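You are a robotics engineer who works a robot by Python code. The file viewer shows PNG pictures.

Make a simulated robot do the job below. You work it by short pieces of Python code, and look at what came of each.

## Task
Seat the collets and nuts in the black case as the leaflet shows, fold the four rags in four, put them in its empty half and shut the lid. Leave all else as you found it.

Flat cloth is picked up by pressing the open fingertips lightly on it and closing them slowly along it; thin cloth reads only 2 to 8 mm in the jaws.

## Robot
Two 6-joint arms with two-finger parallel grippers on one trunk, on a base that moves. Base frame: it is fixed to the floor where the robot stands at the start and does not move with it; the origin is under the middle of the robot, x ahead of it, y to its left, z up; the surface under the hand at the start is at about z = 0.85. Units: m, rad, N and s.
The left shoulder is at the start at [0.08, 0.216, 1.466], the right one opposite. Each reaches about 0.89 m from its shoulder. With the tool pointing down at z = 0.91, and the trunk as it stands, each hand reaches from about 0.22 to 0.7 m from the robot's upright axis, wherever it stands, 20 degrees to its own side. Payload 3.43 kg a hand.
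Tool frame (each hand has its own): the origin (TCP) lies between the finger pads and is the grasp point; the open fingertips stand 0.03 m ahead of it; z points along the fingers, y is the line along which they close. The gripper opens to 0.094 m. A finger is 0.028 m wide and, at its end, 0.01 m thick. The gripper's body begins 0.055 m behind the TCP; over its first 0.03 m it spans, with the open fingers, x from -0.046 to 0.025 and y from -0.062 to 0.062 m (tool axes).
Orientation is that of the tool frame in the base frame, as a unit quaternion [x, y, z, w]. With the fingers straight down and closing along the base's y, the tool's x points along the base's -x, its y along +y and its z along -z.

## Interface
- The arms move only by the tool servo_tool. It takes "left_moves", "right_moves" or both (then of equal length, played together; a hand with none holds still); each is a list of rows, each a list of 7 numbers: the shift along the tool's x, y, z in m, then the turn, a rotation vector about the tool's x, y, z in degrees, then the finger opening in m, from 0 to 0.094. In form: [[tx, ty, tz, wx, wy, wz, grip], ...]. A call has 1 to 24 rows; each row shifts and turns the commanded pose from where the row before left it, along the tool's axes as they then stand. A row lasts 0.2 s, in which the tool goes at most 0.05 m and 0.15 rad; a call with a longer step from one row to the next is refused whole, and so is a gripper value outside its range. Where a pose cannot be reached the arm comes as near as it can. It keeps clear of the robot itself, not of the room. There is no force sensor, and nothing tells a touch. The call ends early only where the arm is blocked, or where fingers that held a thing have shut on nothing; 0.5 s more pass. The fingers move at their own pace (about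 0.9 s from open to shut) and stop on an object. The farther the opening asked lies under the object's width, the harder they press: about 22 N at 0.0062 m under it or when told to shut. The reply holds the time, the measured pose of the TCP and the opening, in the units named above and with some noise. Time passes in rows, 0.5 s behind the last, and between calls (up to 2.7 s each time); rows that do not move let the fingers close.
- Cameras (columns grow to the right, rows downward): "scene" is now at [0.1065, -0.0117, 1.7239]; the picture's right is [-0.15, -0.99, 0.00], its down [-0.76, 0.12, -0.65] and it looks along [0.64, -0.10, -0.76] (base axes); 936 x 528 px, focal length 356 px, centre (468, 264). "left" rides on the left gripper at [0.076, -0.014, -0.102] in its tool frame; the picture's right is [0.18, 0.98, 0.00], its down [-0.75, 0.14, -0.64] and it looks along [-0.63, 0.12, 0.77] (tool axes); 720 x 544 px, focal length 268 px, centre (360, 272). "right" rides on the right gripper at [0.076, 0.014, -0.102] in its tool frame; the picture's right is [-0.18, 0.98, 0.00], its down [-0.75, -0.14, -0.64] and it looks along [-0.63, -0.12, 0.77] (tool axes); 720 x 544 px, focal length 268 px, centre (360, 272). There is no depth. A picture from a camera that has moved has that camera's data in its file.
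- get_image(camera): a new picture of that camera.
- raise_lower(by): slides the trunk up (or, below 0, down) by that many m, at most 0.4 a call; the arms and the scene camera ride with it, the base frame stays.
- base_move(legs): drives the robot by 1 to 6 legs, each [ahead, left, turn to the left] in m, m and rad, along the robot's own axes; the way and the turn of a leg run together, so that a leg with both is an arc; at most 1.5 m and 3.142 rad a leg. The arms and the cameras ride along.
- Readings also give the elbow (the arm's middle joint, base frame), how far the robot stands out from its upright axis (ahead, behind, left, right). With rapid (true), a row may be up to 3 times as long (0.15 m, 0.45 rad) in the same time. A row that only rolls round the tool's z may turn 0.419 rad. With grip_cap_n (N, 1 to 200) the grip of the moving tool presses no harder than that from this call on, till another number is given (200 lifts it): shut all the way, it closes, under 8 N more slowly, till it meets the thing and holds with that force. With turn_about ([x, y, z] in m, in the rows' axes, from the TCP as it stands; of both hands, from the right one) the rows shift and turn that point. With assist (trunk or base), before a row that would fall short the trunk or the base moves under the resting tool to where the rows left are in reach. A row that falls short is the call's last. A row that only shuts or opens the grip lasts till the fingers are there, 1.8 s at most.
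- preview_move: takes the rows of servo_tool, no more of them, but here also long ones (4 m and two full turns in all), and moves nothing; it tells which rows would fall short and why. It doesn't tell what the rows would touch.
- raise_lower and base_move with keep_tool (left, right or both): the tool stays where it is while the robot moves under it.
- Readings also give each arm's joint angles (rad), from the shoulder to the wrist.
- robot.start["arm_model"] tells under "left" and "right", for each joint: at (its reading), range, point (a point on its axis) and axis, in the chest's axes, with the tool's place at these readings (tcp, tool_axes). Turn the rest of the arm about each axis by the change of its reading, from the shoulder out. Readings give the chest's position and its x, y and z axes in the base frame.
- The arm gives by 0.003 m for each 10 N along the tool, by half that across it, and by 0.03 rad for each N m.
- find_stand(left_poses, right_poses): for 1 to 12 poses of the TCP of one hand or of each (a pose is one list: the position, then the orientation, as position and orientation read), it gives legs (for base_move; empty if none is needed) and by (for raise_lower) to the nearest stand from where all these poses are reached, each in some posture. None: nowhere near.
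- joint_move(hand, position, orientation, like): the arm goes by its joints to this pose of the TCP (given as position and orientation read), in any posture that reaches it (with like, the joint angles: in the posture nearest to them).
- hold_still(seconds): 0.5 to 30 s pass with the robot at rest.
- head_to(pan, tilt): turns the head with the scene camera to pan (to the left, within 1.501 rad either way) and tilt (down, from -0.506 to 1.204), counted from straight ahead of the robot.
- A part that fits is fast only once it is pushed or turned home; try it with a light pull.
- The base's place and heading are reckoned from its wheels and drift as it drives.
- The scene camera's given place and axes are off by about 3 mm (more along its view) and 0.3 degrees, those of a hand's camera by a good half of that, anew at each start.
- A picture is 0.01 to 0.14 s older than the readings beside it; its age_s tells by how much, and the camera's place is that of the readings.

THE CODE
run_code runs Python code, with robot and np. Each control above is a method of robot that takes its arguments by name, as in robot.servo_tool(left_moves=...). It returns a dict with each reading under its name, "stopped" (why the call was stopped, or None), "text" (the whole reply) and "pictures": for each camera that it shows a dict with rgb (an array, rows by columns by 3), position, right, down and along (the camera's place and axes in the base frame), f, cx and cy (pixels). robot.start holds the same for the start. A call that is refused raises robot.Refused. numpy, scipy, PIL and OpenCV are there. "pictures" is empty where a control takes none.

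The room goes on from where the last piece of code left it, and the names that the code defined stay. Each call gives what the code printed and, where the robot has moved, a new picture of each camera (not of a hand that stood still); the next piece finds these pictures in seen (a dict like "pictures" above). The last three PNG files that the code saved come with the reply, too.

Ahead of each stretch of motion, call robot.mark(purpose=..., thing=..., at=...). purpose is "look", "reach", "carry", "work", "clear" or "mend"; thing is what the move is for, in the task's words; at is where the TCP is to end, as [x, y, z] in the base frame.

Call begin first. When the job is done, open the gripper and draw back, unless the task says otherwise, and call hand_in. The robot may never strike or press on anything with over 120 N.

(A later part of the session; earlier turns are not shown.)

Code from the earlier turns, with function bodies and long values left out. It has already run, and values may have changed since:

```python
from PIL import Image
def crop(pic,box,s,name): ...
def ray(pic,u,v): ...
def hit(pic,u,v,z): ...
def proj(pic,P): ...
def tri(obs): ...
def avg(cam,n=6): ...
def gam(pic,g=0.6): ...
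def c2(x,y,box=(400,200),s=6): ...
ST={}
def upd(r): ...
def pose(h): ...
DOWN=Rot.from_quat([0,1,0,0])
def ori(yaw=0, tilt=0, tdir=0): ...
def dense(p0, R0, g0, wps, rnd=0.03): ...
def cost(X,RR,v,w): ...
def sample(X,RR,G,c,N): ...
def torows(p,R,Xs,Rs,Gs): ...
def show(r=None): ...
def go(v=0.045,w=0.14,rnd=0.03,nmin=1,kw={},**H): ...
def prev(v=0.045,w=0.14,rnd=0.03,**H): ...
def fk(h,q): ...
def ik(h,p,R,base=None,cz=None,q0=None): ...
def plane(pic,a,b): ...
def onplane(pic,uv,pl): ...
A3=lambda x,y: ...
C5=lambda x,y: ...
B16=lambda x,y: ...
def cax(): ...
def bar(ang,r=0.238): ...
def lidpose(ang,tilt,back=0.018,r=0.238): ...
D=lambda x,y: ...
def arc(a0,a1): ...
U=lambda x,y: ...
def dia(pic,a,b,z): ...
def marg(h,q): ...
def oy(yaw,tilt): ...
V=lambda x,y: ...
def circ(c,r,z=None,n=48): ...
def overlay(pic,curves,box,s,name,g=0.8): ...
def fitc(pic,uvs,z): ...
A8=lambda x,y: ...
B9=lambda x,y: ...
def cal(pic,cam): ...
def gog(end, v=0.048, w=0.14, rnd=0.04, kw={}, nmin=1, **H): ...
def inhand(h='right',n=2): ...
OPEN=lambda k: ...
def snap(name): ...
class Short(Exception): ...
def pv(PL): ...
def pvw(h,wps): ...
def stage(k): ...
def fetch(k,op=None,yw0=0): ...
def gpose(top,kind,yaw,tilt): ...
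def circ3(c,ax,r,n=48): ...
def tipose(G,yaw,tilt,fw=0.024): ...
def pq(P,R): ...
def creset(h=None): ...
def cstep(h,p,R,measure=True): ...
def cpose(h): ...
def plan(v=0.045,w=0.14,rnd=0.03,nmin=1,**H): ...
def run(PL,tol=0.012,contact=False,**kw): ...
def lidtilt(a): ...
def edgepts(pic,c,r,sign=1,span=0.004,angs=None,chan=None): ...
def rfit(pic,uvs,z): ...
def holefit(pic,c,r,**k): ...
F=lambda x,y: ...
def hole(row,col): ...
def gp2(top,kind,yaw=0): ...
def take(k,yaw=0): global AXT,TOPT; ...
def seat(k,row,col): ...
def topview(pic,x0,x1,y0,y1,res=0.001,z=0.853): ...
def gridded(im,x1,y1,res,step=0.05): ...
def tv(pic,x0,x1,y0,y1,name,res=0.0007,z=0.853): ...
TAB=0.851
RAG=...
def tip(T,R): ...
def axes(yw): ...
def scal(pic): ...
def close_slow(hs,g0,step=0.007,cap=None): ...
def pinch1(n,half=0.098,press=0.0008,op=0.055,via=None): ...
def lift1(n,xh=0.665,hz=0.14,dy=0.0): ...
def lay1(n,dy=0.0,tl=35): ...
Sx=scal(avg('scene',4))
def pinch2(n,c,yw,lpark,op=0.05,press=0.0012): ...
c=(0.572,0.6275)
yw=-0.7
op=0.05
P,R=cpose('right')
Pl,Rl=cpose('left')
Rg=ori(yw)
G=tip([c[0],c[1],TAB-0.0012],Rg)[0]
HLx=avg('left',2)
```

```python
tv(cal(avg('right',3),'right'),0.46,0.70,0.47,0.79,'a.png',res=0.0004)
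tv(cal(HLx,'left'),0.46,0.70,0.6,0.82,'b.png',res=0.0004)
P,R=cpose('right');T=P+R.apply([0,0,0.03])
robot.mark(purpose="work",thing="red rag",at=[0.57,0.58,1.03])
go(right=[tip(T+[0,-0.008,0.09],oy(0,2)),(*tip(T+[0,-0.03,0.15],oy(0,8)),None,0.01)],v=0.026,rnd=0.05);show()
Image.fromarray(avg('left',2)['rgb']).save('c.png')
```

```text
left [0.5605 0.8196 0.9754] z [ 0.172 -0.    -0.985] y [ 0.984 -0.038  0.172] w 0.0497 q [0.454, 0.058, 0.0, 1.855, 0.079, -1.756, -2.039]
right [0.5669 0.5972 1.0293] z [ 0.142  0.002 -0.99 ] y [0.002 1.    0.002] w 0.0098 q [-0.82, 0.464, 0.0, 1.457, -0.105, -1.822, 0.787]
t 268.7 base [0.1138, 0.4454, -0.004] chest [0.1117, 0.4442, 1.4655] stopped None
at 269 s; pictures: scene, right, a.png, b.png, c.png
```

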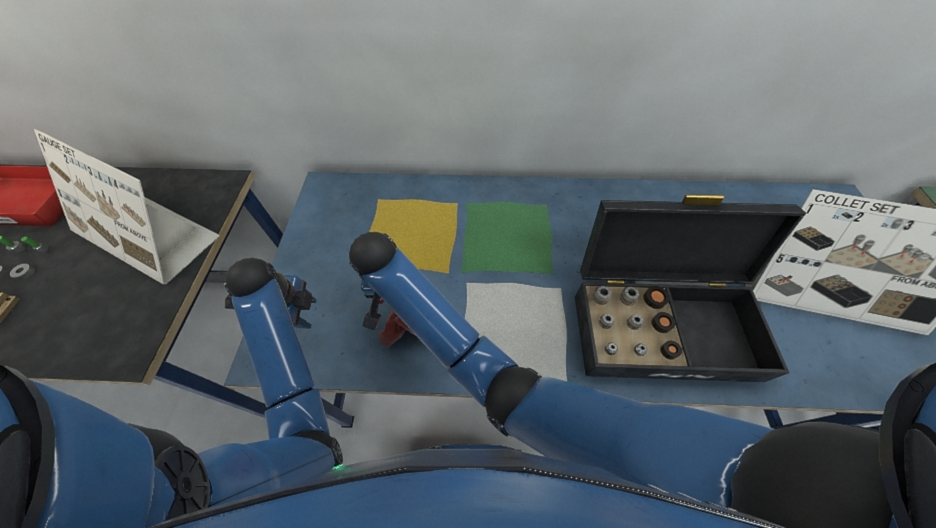

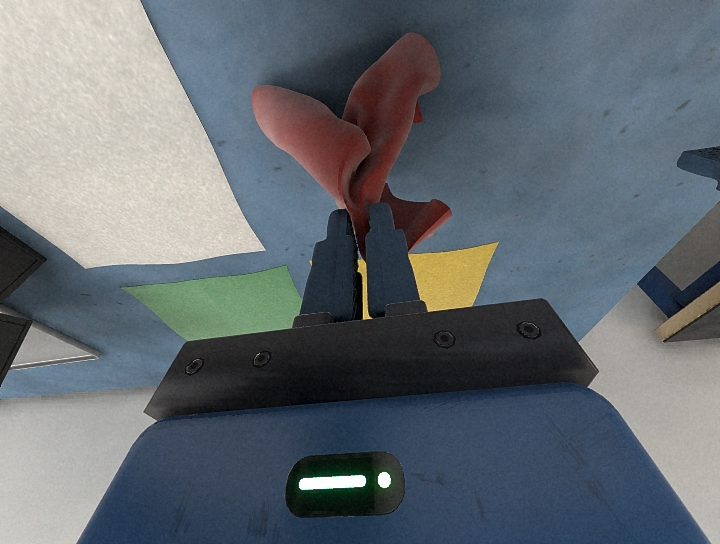

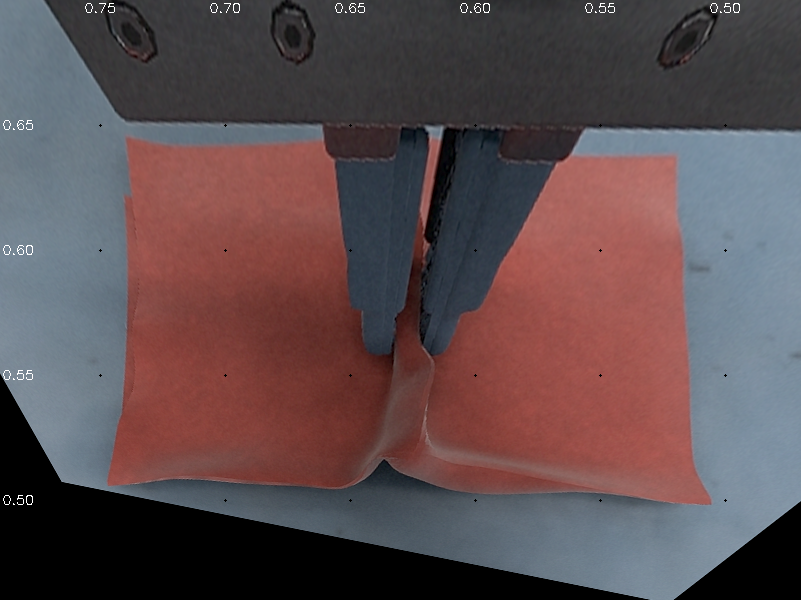

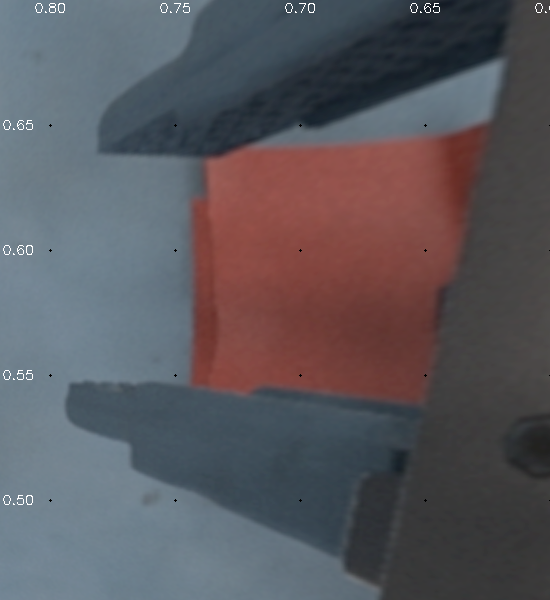

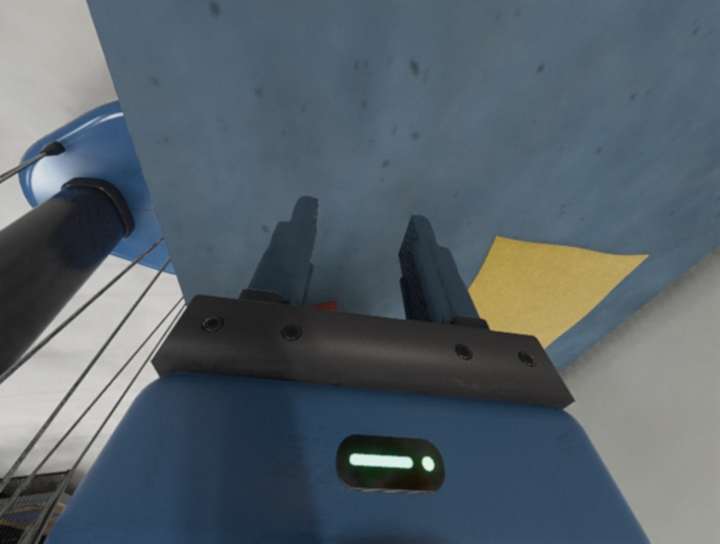

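```python
Hx=cal(avg('right',4),'right');crop(gam(Hx,0.7),(220,10,500,290),4,'a.png')
Sx=scal(avg('scene',6));crop(gam(Sx,0.7),(345,270,445,370),10,'b.png')
print(tri([(Hx,(415,35)),(Sx,(385,346))]),Hx['position'])
```

```text
(array([0.5129, 0.6493, 0.8677]), [array([-0.9,  0.6]), array([-0.2,  0.1])]) [0.4762 0.6097 1.119 ]
at 270 s; pictures: a.png, b.png
```

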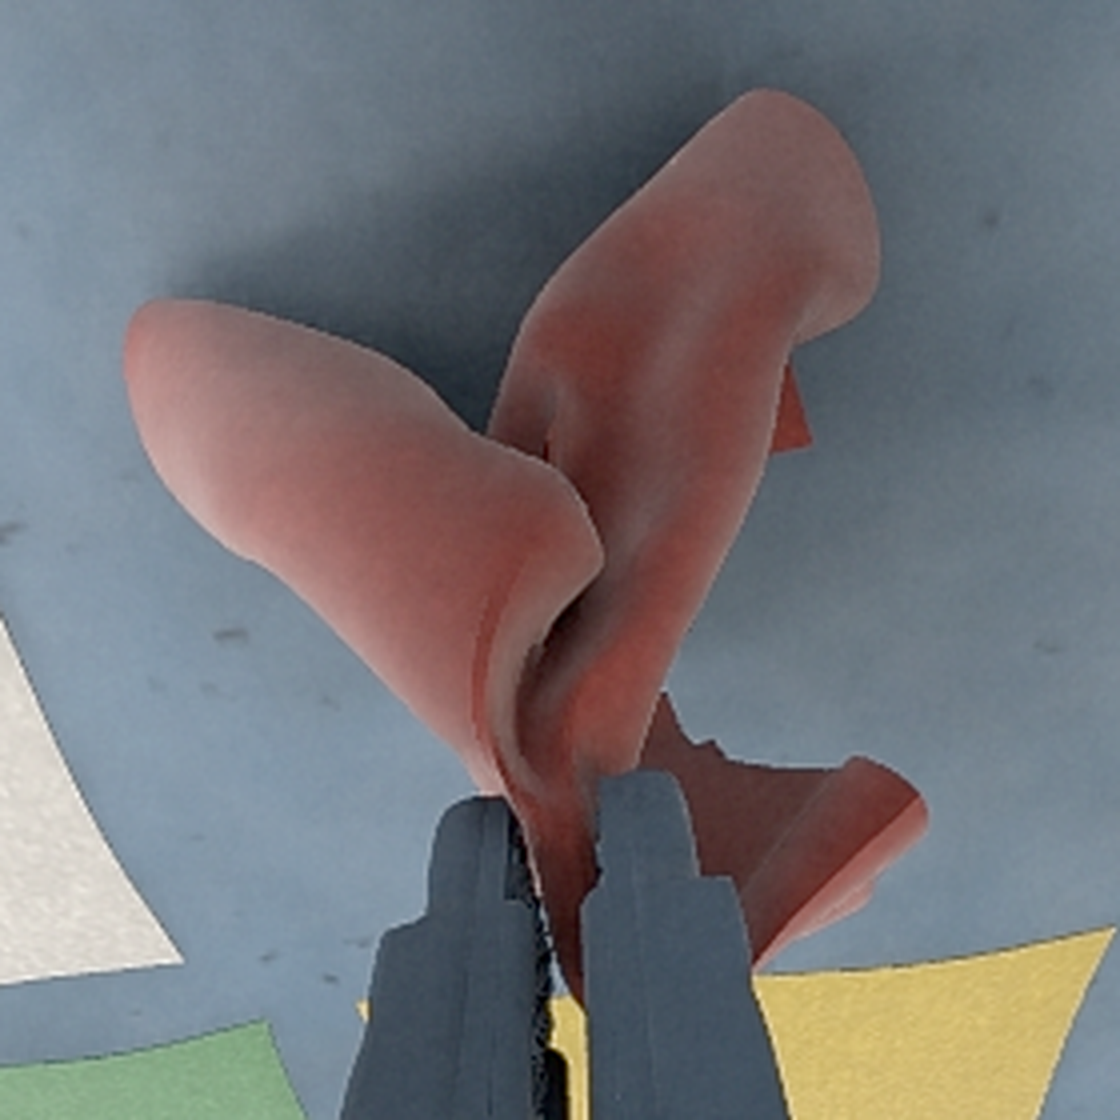

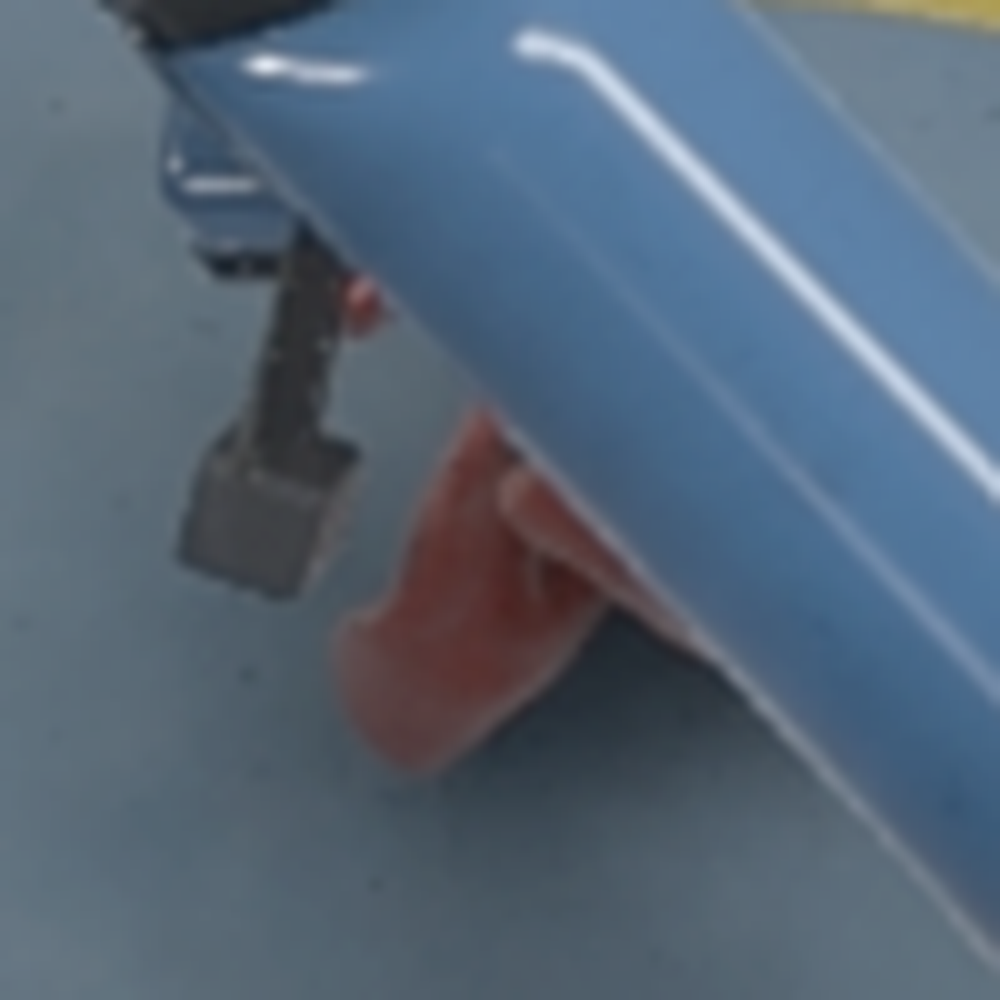

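```python
robot.mark(purpose="look",thing="red rag",at=[0.57,0.80,0.97])
go(left=[([0.57,0.80,0.97],ori(-90,55,-90),0.094)],w=0.148);show()
HLx=cal(avg('left',4),'left');crop(gam(HLx,0.7),(240,110,480,330),4.5,'a.png')
```

```text
Traceback (most recent call last):
  File "code71", line 3, in <module>
    go(left=[([0.57,0.80,0.97],ori(-90,55,-90),0.094)],w=0.148);show()
    ~~^^^^^^^^^^^^^^^^^^^^^^^^^^^^^^^^^^^^^^^^^^^^^^^^^^^^^^^^^
  File "code7", line 64, in go
    def go(v=0.045,w=0.14,rnd=0.03,nmin=1,kw={},**H): return run(plan(v,w,rnd,nmin,**H),**kw)
                                                             ~~~^^^^^^^^^^^^^^^^^^^^^^^^^^^^^
  File "code44", line 28, in run
    if 'every row is in reach' not in t or 'short' in t: raise Short('preview: '+t)
                                                         ^^^^^^^^^^^^^^^^^^^^^^^^^^
Short: preview: left hand would fall short: row 6, 7 (row 6: joint 5 at its end (1 is at the shoulder); short by 0.003 m and 0.14 rad; no clear posture reaches the last pose from here; it does with the base 0.0 m ahead and 0.1 to the left; it does with the tool turned by [0.192, -0.105, 0.157] rad about the base axes; with assist the robot looks for a place from which the rows are in reach)
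at 270 s; pictures: scene
```

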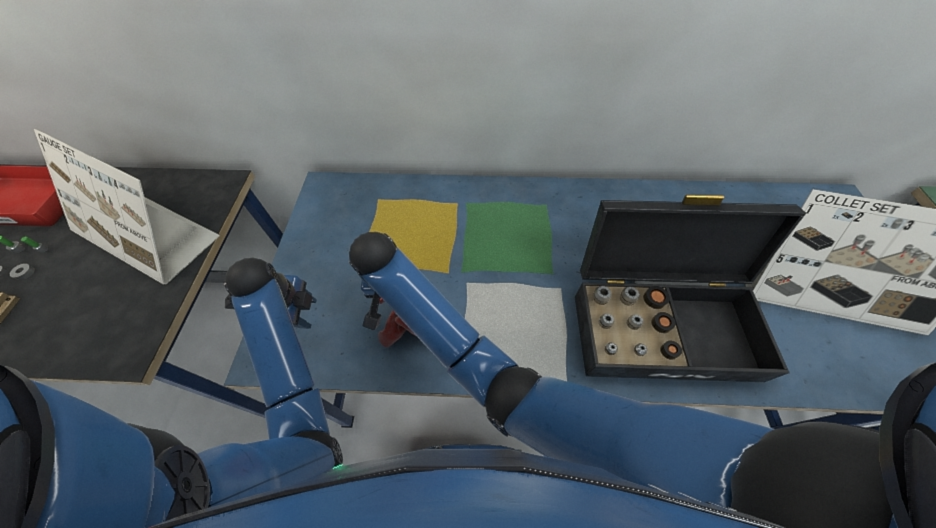

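```python
robot.mark(purpose="look",thing="red rag",at=[0.50,0.76,0.96])
go(left=[([0.50,0.76,0.96],oy(-66,52),0.094)],w=0.148);show()
HLx=cal(avg('left',4),'left');crop(gam(HLx,0.7),(240,110,480,330),4.5,'a.png')
```

```text
left [0.5    0.7606 0.9591] z [ 0.328 -0.719 -0.613] y [0.911 0.412 0.005] w 0.094 q [0.805, -0.028, 0.0, 1.66, 0.89, -1.902, -1.763]
right [0.5668 0.5972 1.0294] z [ 0.142  0.002 -0.99 ] y [0.004 1.    0.002] w 0.0098 q [-0.819, 0.466, 0.0, 1.456, -0.105, -1.82, 0.787]
t 271.4 base [0.1138, 0.4454, -0.004] chest [0.1112, 0.4439, 1.4655] stopped None
at 271 s; pictures: scene, left, a.png
```

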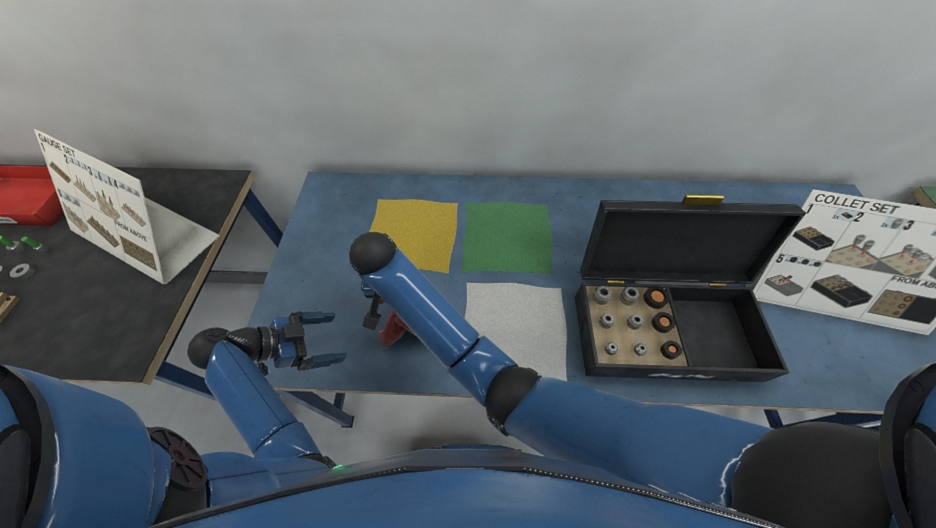

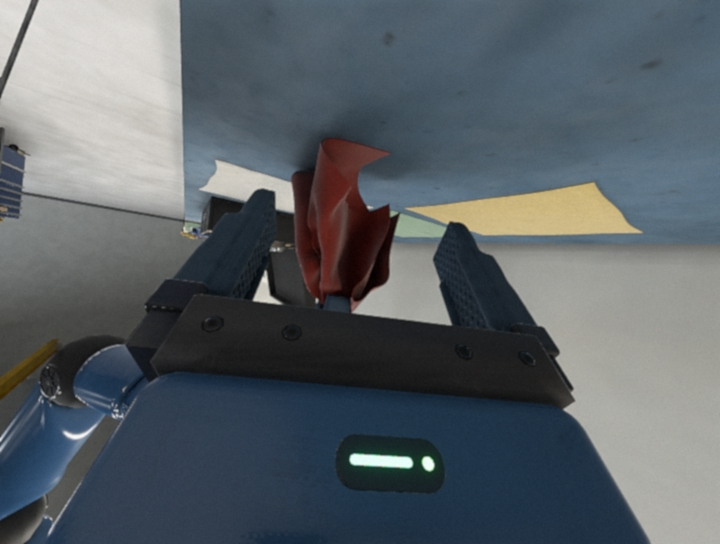

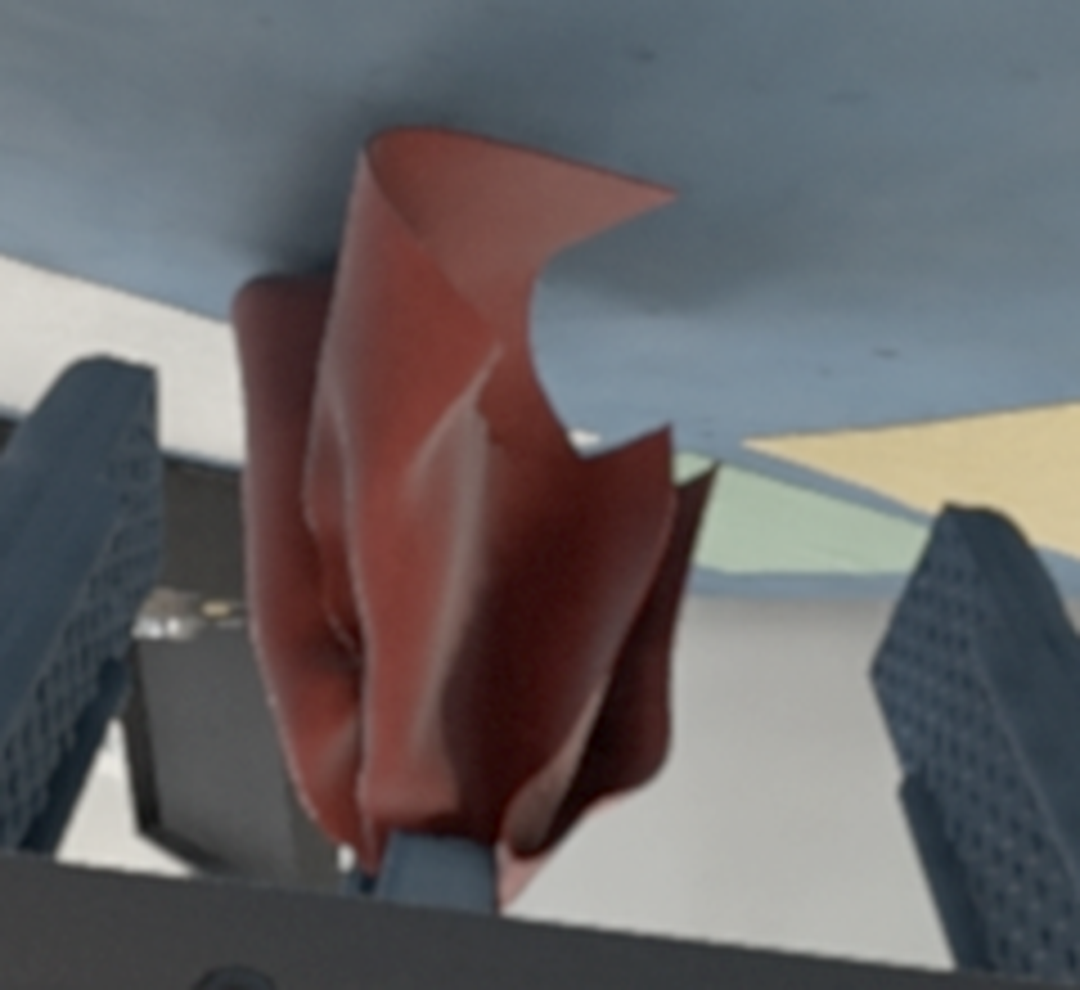

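```python
RA=lambda x,y:c2(x,y,(220,10),4);LA=lambda x,y:c2(x,y,(240,110),4.5)
P,R=pose('right');T=P+R.apply([0,0,0.03]);print('tips',T)
for nm,a,b in[('low corner',RA(810,445),LA(677,192)),('c1',RA(665,692),LA(670,428)),('c1b',RA(925,815),LA(670,428)),('c2',RA(665,692),LA(717,463)),('c3',RA(710,742),LA(717,463)),('c4',RA(858,757),LA(582,457)),('round',RA(770,90),LA(385,135)),('round2',RA(135,320),LA(245,285))]:
    X,e=tri([(Hx,a),(HLx,b)]);print(nm,X,e,'dist',np.linalg.norm(X-T).round(3))
```

```text
tips [0.5711 0.5973 0.9997]
low corner [0.5771 0.6573 0.8515] [array([-0., -0.]), array([0., 0.])] dist 0.16
c1 [0.6117 0.6166 0.8884] [array([0.4, 0.7]), array([-0.5, -0.4])] dist 0.12
c1b [0.607  0.6582 0.915 ] [array([-13.3, -27.6]), array([16.5, 19.7])] dist 0.11
c2 [0.6172 0.6201 0.8922] [array([5.2, 7.3]), array([-5.8, -4.2])] dist 0.119
c3 [0.6219 0.6253 0.8961] [array([0.3, 0.4]), array([-0.3, -0.3])] dist 0.119
c4 [0.5909 0.6448 0.9196] [array([-11.8, -25. ]), array([15. , 15.4])] dist 0.095
round [0.513  0.6498 0.8596] [array([0.4, 1.4]), array([-1. , -0.4])] dist 0.161
round2 [0.5248 0.5191 0.8561] [array([0.7, 1.3]), array([-0.8, -0.3])] dist 0.17
at 271 s; pictures: none, as the robot has not moved
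```

```python
robot.mark(purpose="mend",thing="red rag",at=[0.68,0.60,0.93])
W=[tip([0.52,0.605,1.06],ori(0,25,35)),tip([0.49,0.605,1.08],ori(0,30,40)),tip([0.56,0.605,1.05],ori(0,25,35)),tip([0.65,0.605,0.975],ori(0,22,30)),(*tip([0.705,0.605,0.90],ori(0,24,30)),None,0.008)]
go(right=W,left=[([0.50,0.80,0.99],oy(-80,20),0.05)],v=0.026,rnd=0.03);show()
Sx=scal(avg('scene',4));tv(Sx,0.38,0.82,0.42,0.84,'a.png',res=0.0005)
```

```text
Traceback (most recent call last):
  File "code74", line 4, in <module>
    go(right=W,left=[([0.50,0.80,0.99],oy(-80,20),0.05)],v=0.026,rnd=0.03);show()
    ~~^^^^^^^^^^^^^^^^^^^^^^^^^^^^^^^^^^^^^^^^^^^^^^^^^^^^^^^^^^^^^^^^^^^^
  File "code7", line 64, in go
    def go(v=0.045,w=0.14,rnd=0.03,nmin=1,kw={},**H): return run(plan(v,w,rnd,nmin,**H),**kw)
                                                             ~~~^^^^^^^^^^^^^^^^^^^^^^^^^^^^^
  File "code44", line 28, in run
    if 'every row is in reach' not in t or 'short' in t: raise Short('preview: '+t)
                                                         ^^^^^^^^^^^^^^^^^^^^^^^^^^
Short: preview: left hand would fall short: row 12, 14, 16 (row 12: joint 5 at its end (1 is at the shoulder); short by 0.004 m and 0.035 rad; no clear posture reaches the last pose from here; it does with the base 0.0 m ahead and 0.1 to the left; it does with the tool turned by [0.262, 0.052, 0.0] rad about the base axes; with assist the robot looks for a place from which the rows are in reach)
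at 271 s; pictures: scene
```

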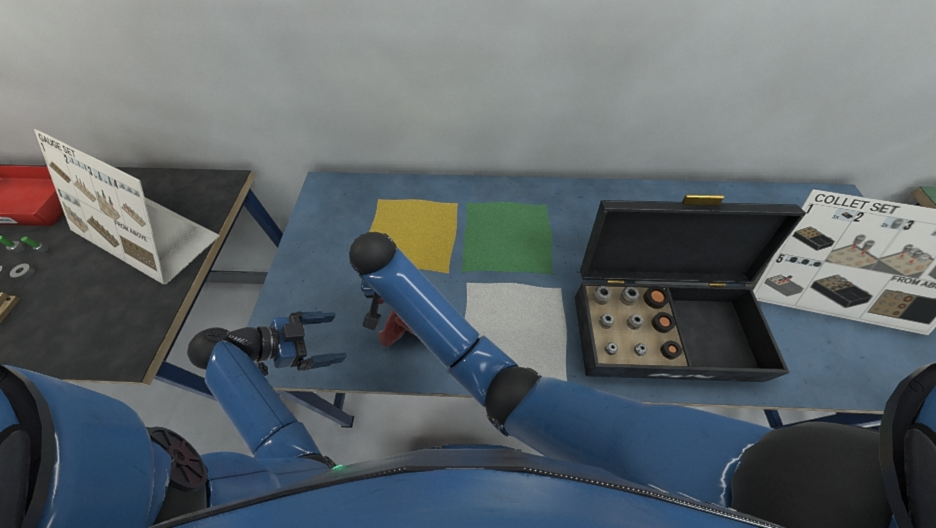

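```python
go(right=W,v=0.026,rnd=0.03);show()
Sx=scal(avg('scene',4));tv(Sx,0.38,0.82,0.42,0.84,'a.png',res=0.0005)
HLx=cal(avg('left',2),'left');Image.fromarray(gam(HLx,0.8)).save('b.png')
```

```text
left [0.5    0.7602 0.9593] z [ 0.324 -0.718 -0.616] y [0.913 0.408 0.004] w 0.094 q [0.805, -0.03, 0.0, 1.663, 0.888, -1.904, -1.763]
right [0.6953 0.5992 0.9273] z [ 0.356  0.2   -0.913] y [-0.037  0.979  0.2  ] w 0.0097 q [-0.656, 0.586, 0.0, 0.88, -0.068, -1.052, 0.674]
t 275.0 base [0.1138, 0.4454, -0.004] chest [0.1115, 0.4441, 1.4655] stopped None
at 275 s; pictures: scene, right, a.png, b.png
```

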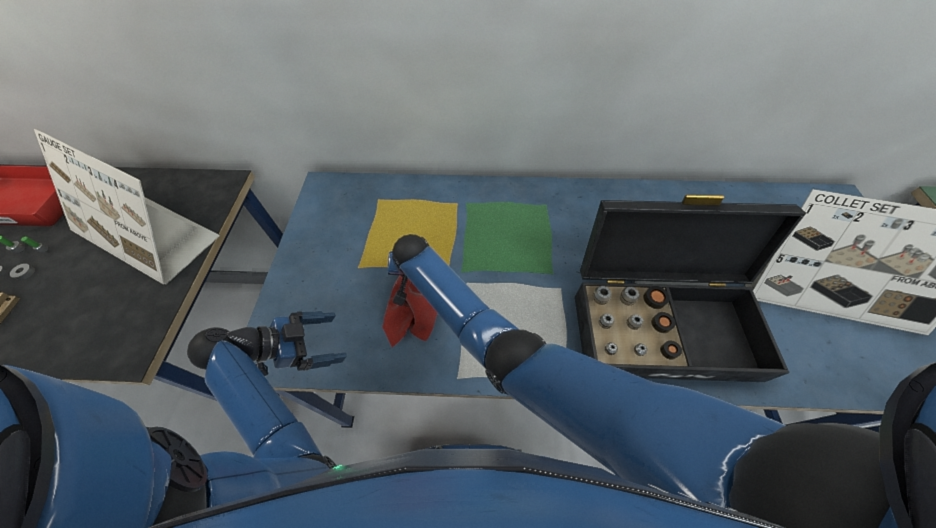

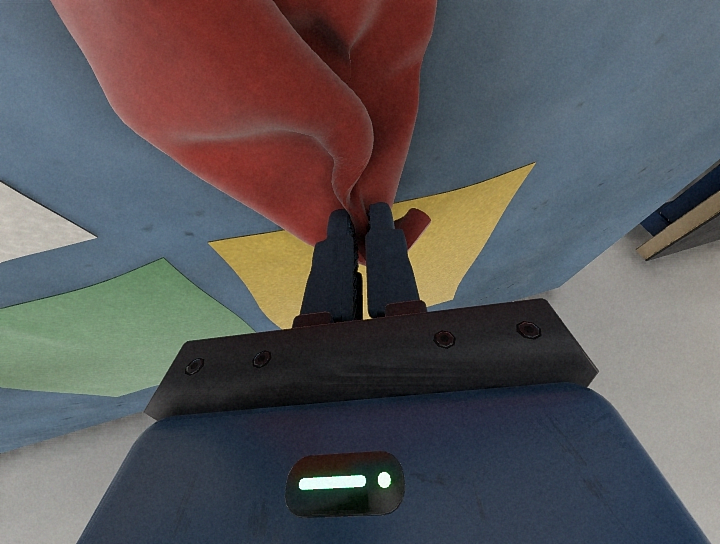

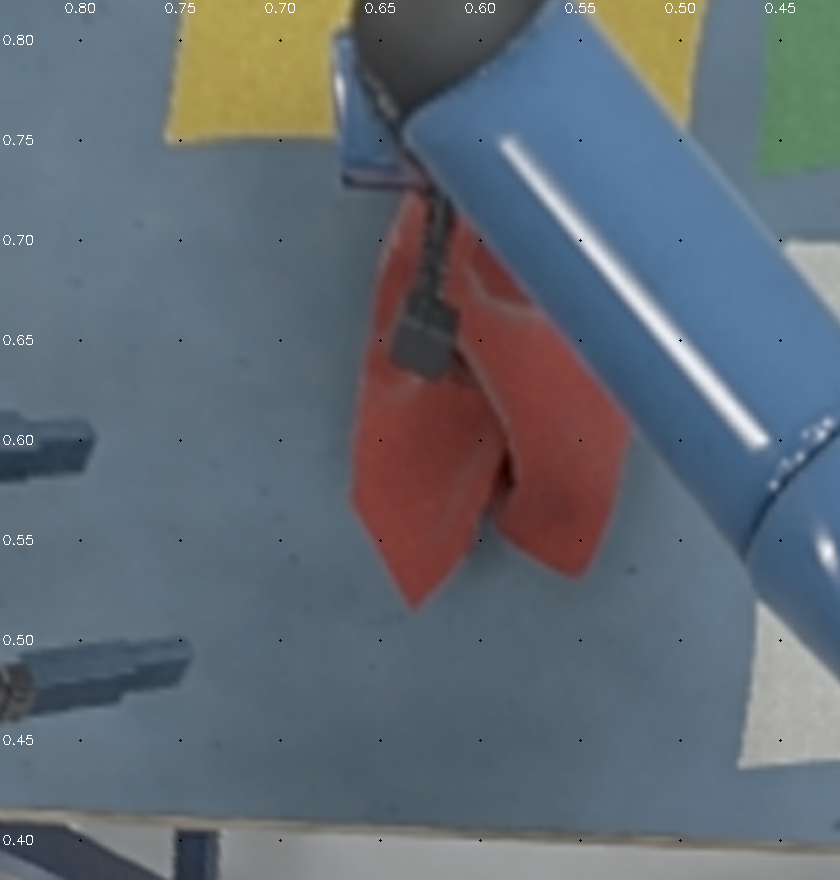

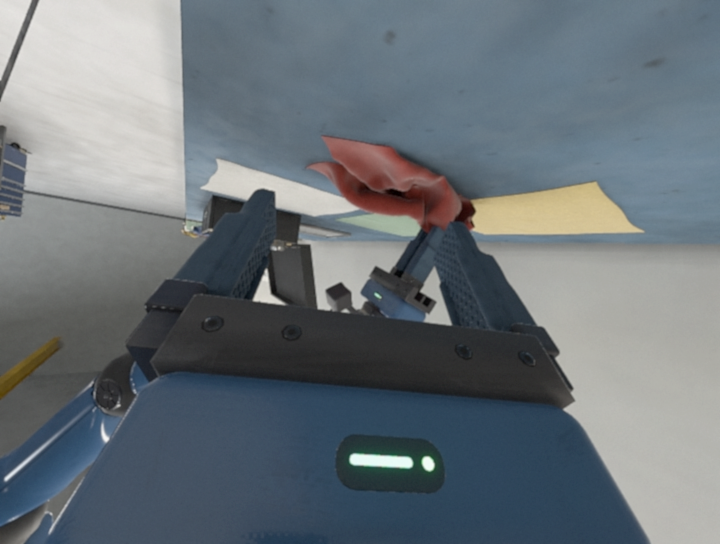

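```python
P,R=cpose('right')
gog({'right':0.04},right=[(P+[0,0,-0.015],R,None,0.006)])
P,R=cpose('right')
robot.mark(purpose="mend",thing="red rag",at=[0.55,0.55,0.89])
go(right=[(P+[-0.015,-0.005,0.05],ori(10,20,30)),([0.55,0.51,0.975],ori(90,8,60),0.04)],left=[([0.53,0.69,0.975],ori(-90,10,-50),0.04)],w=0.148);show()
HRx=cal(avg('right',3),'right');HLx=cal(avg('left',3),'left');Sx=scal(avg('scene',4))
crop(gam(HRx,0.7),(240,60,560,320),3.5,'a.png');crop(gam(HLx,0.7),(200,60,520,320),3.5,'b.png');tv(Sx,0.45,0.82,0.45,0.75,'c.png',res=0.0004)
```

```text
left [0.5296 0.6892 0.9749] z [ 0.11  -0.132 -0.985] y [0.994 0.009 0.11 ] w 0.0402 q [0.185, -0.075, 0.0, 2.0, 0.157, -1.836, -1.702]
right [0.5499 0.5098 0.9759] z [ 0.072  0.12  -0.99 ] y [-0.997  0.002 -0.072] w 0.0397 q [-0.644, 0.223, 0.0, 1.648, 0.056, -1.742, -0.92]
t 279.8 base [0.1138, 0.4454, -0.004] chest [0.111, 0.4435, 1.4655] stopped None
at 280 s; pictures: scene, right, left, a.png, b.png, c.png
```

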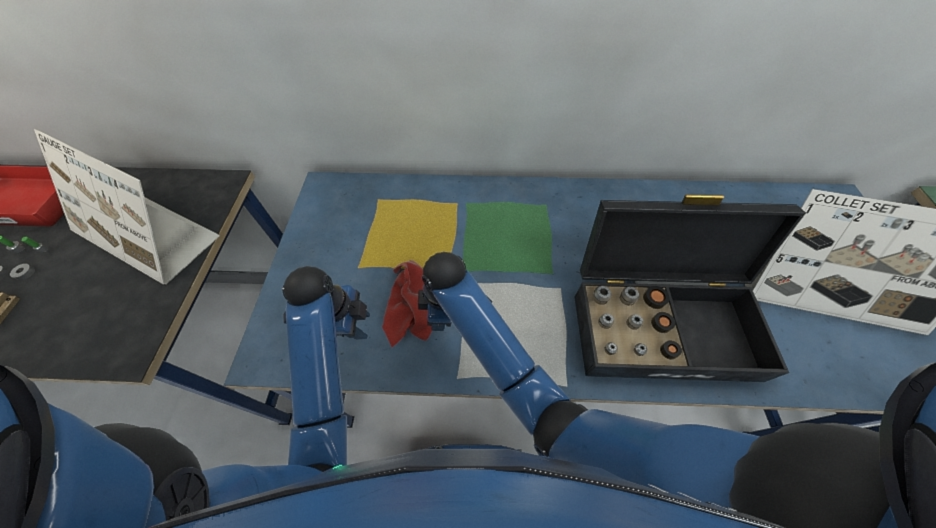

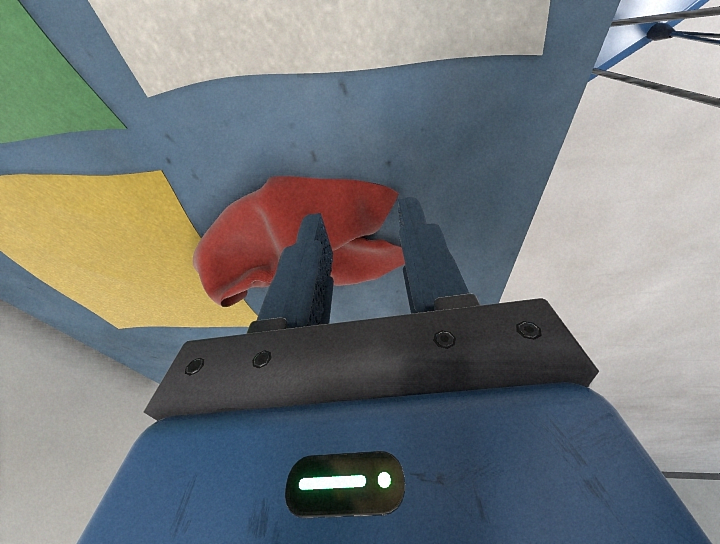

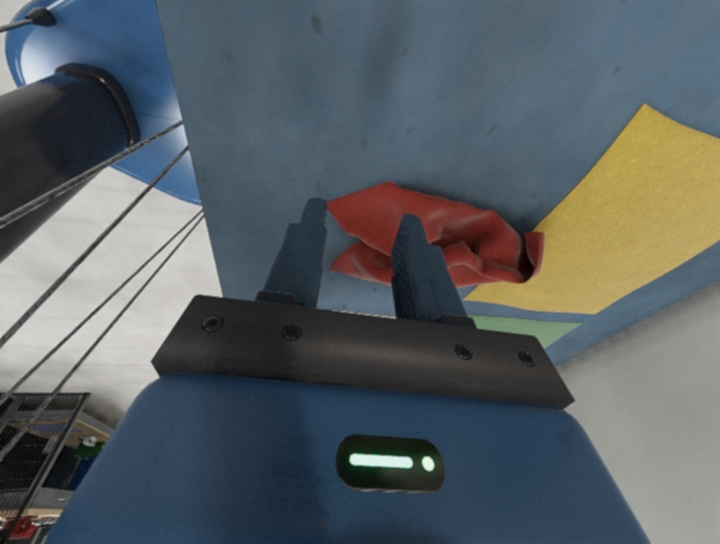

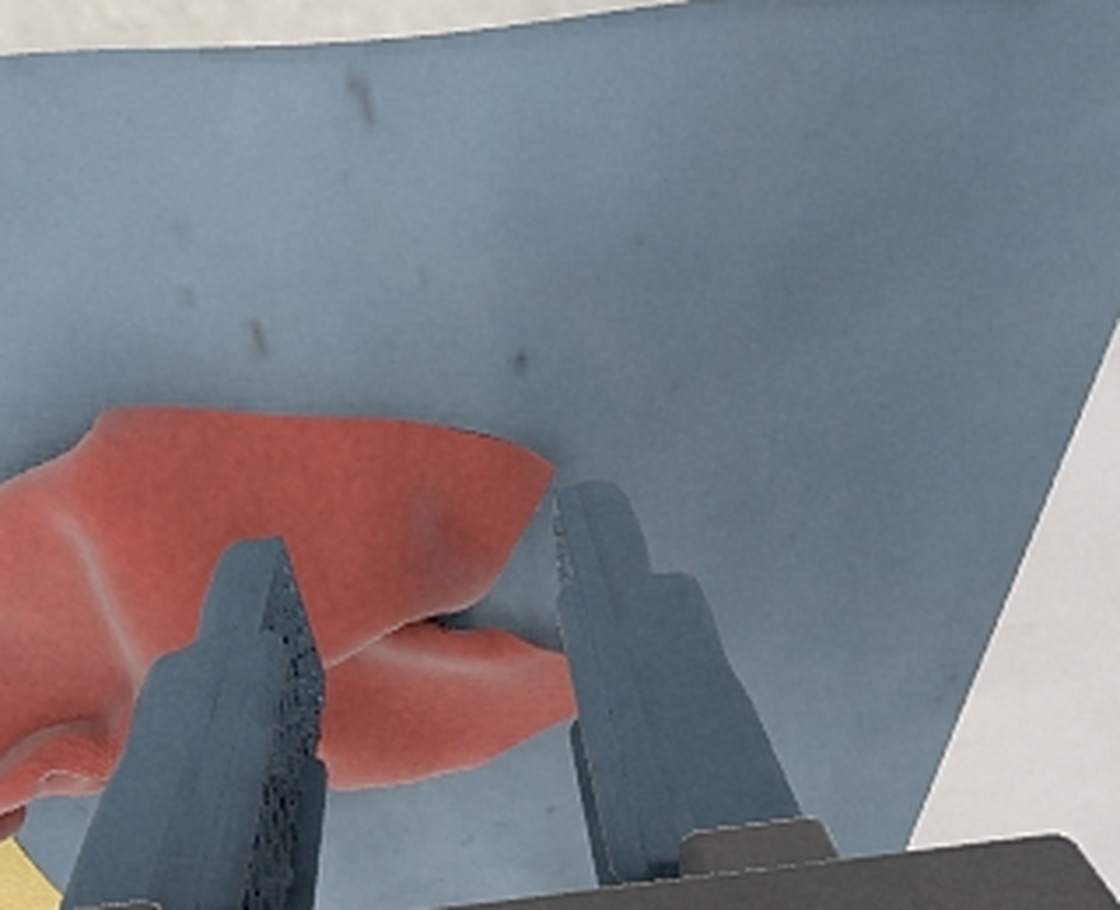

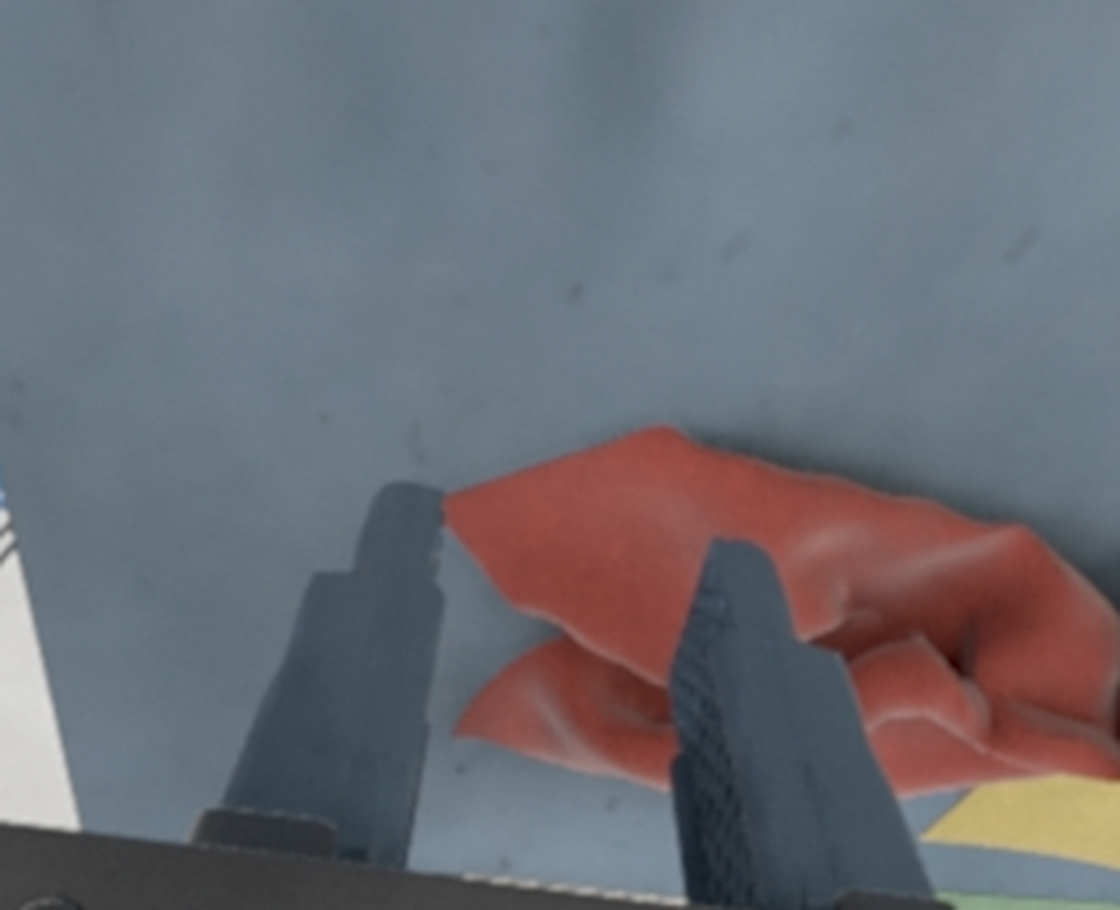

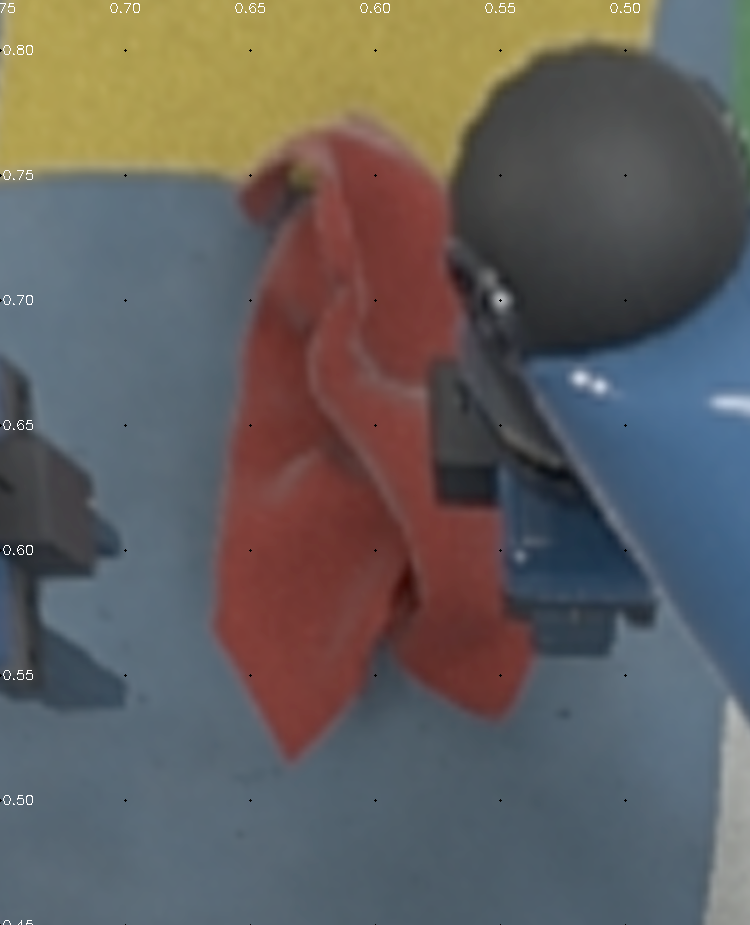

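```python
print(hit(HLx,*c2(443,500,(200,60),3.5),0.852),hit(HRx,*c2(555,465,(240,60),3.5),0.852))
Rl=ori(-90);G=tip([0.539,0.633,TAB-0.0016],Rl)[0]
robot.mark(purpose="mend",thing="red rag",at=list(map(float,G)))
go(left=[(G+[0,0.01,0.04],Rl),(G,Rl,0.04,0.004)],right=[([0.55,0.485,0.97],ori(90,8,60))],kw=dict(contact=True));print(pose('left')[0]-G)
close_slow(('left',),0.04)
go(left=[(G+[0,0.01,0.015],Rl),(G+[0.01,0.085,0.02],Rl,None,0.008)],v=0.02);show()
HRx=cal(avg('right',3),'right');Sx=scal(avg('scene',4))
tv(HRx,0.45,0.72,0.48,0.75,'a.png',res=0.0004);tv(Sx,0.45,0.82,0.45,0.8,'c.png',res=0.0004)
```

```text
[0.5178 0.6379 0.852 ] [0.5315 0.5517 0.852 ]
[0.0003 0.0008 0.0021]
closed [0.002] None
left [0.5489 0.7186 0.8992] z [-0.001  0.001 -1.   ] y [ 1.     0.003 -0.001] w 0.0019 q [0.168, 0.014, 0.0, 1.676, -0.003, -1.689, -1.731]
right [0.5498 0.4853 0.97  ] z [ 0.069  0.12  -0.99 ] y [-0.998  0.006 -0.069] w 0.0397 q [-0.599, 0.182, 0.0, 1.686, 0.061, -1.744, -0.962]
t 286.1 base [0.1138, 0.4454, -0.004] chest [0.1116, 0.4439, 1.4655] stopped None
at 286 s; pictures: scene, right, left, a.png, c.png
```

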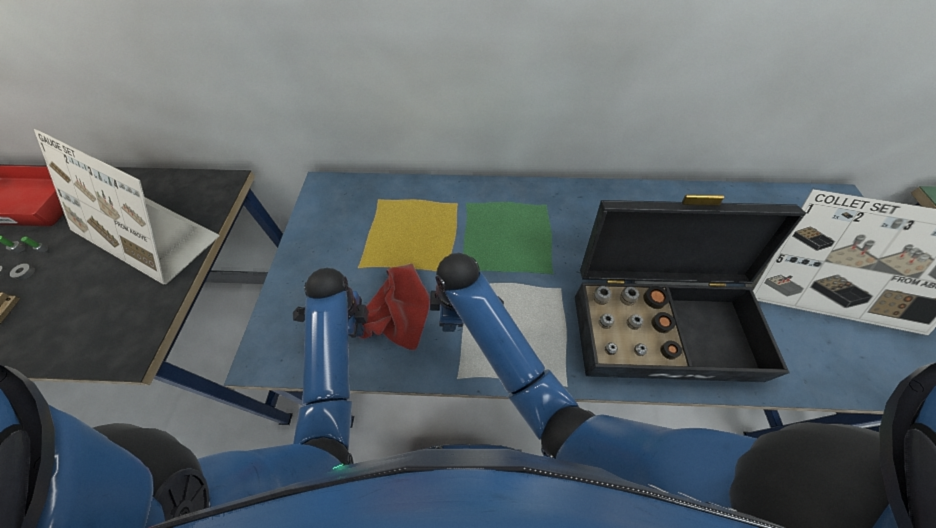

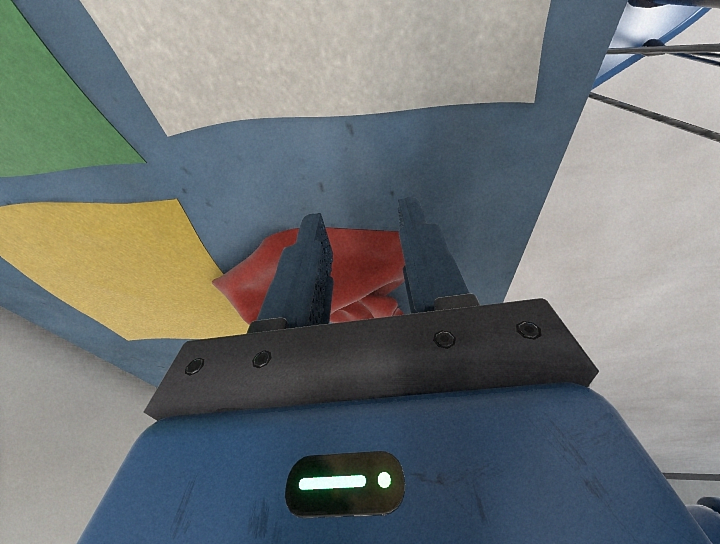

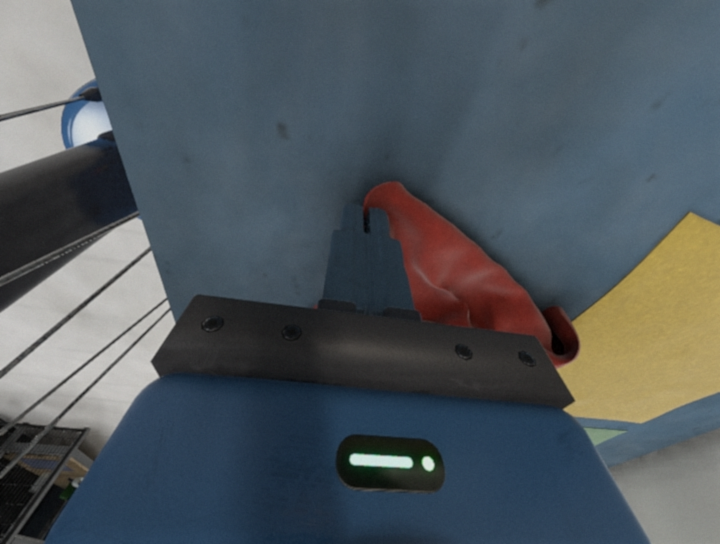

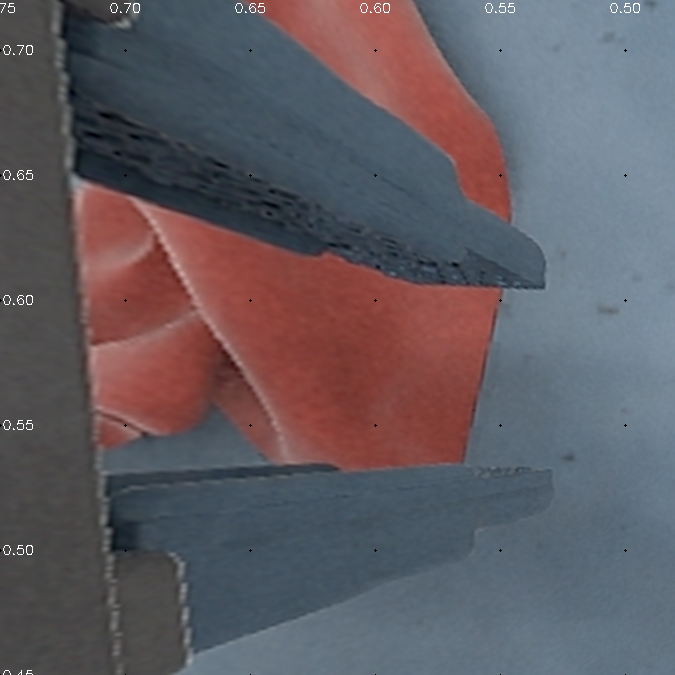

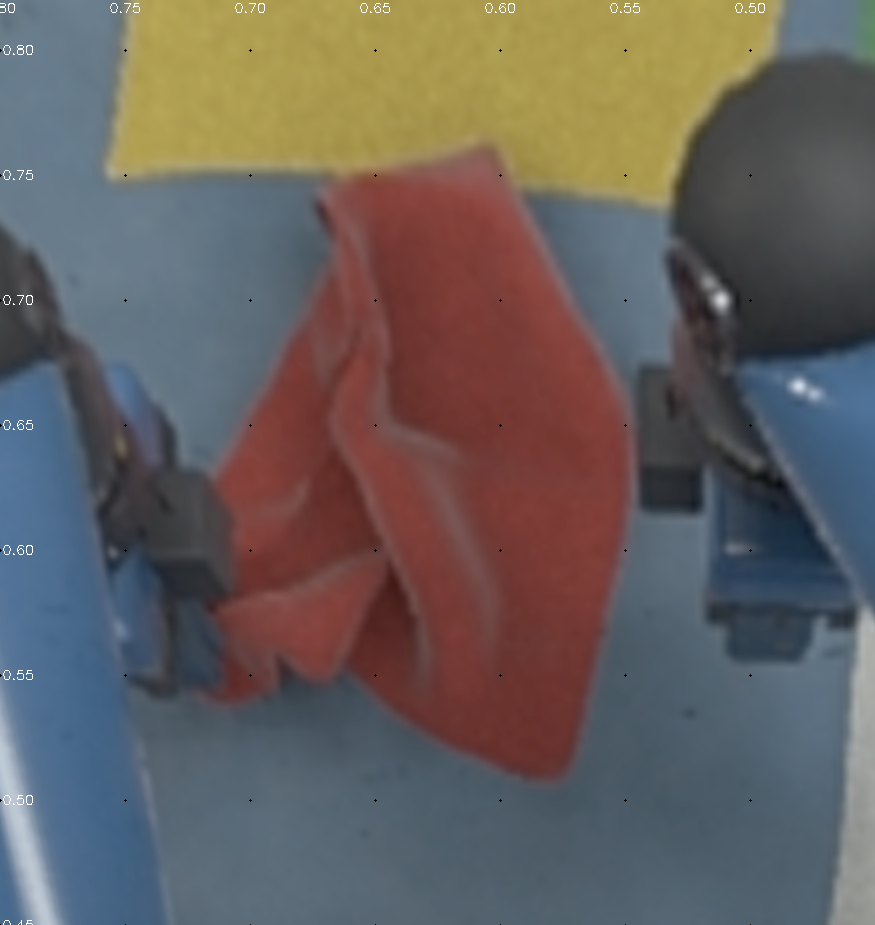

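```python
Rr=ori(90,2,90);G=tip([0.530,0.583,TAB-0.0014],Rr)[0]
robot.mark(purpose="mend",thing="red rag",at=list(map(float,G)))
go(right=[(G+[0,-0.015,0.04],Rr),(G,Rr,0.04,0.004)],kw=dict(contact=True));print(pose('right')[0]-G)
close_slow(('right',),0.04)
assert ST['right_gripper_width']>0.0008
def pair(c,z,phi,half,tilt,tdir=None,lean=0.0):
    # poses of both hands: fingertips at c +- half along the pair's line, cameras outward
    ex,ey=axes(phi);o={};tdir=phi if tdir is None else tdir
    for h,s in(('left',1),('right',-1)):
        R=ori(0,tilt,tdir)*DOWN.inv()*ori(phi-90*s,lean,phi-90*s)
        o[h]=tip(np.array([c[0],c[1],z])+ey*half*s,R)
    return o
def both(seq,vend=0.007):
    H={h:[s[h] for s in seq] for h in('left','right')}
    for h in H: H[h][-1]=(*H[h][-1][:2],None,vend)
    return H
seq=[pair((0.55,0.645),0.93,0,0.08,3),pair((0.59,0.63),1.04,8,0.105,18),pair((0.60,0.62),1.125,15,0.108,30)]
go(**both(seq),v=0.03,rnd=0.05);show()
Sx=scal(avg('scene',4));crop(gam(Sx,0.7),(300,190,500,390),5,'a.png')
```

```text
[0.0004 0.0005 0.0026]
closed [0.0035] None
left [0.5581 0.7199 1.151 ] z [ 0.483  0.128 -0.866] y [0.836 0.224 0.5  ] w 0.0019 q [0.134, 0.014, 0.0, 2.454, -0.066, -1.948, -1.482]
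right [0.6133 0.5124 1.151 ] z [ 0.483  0.128 -0.866] y [-0.836 -0.224 -0.5  ] w 0.0031 q [-0.677, 0.347, 0.0, 1.983, -0.208, -1.838, -1.265]
t 297.7 base [0.1138, 0.4454, -0.004] chest [0.1115, 0.4439, 1.4654] stopped None
at 298 s; pictures: scene, right, left, a.png
```

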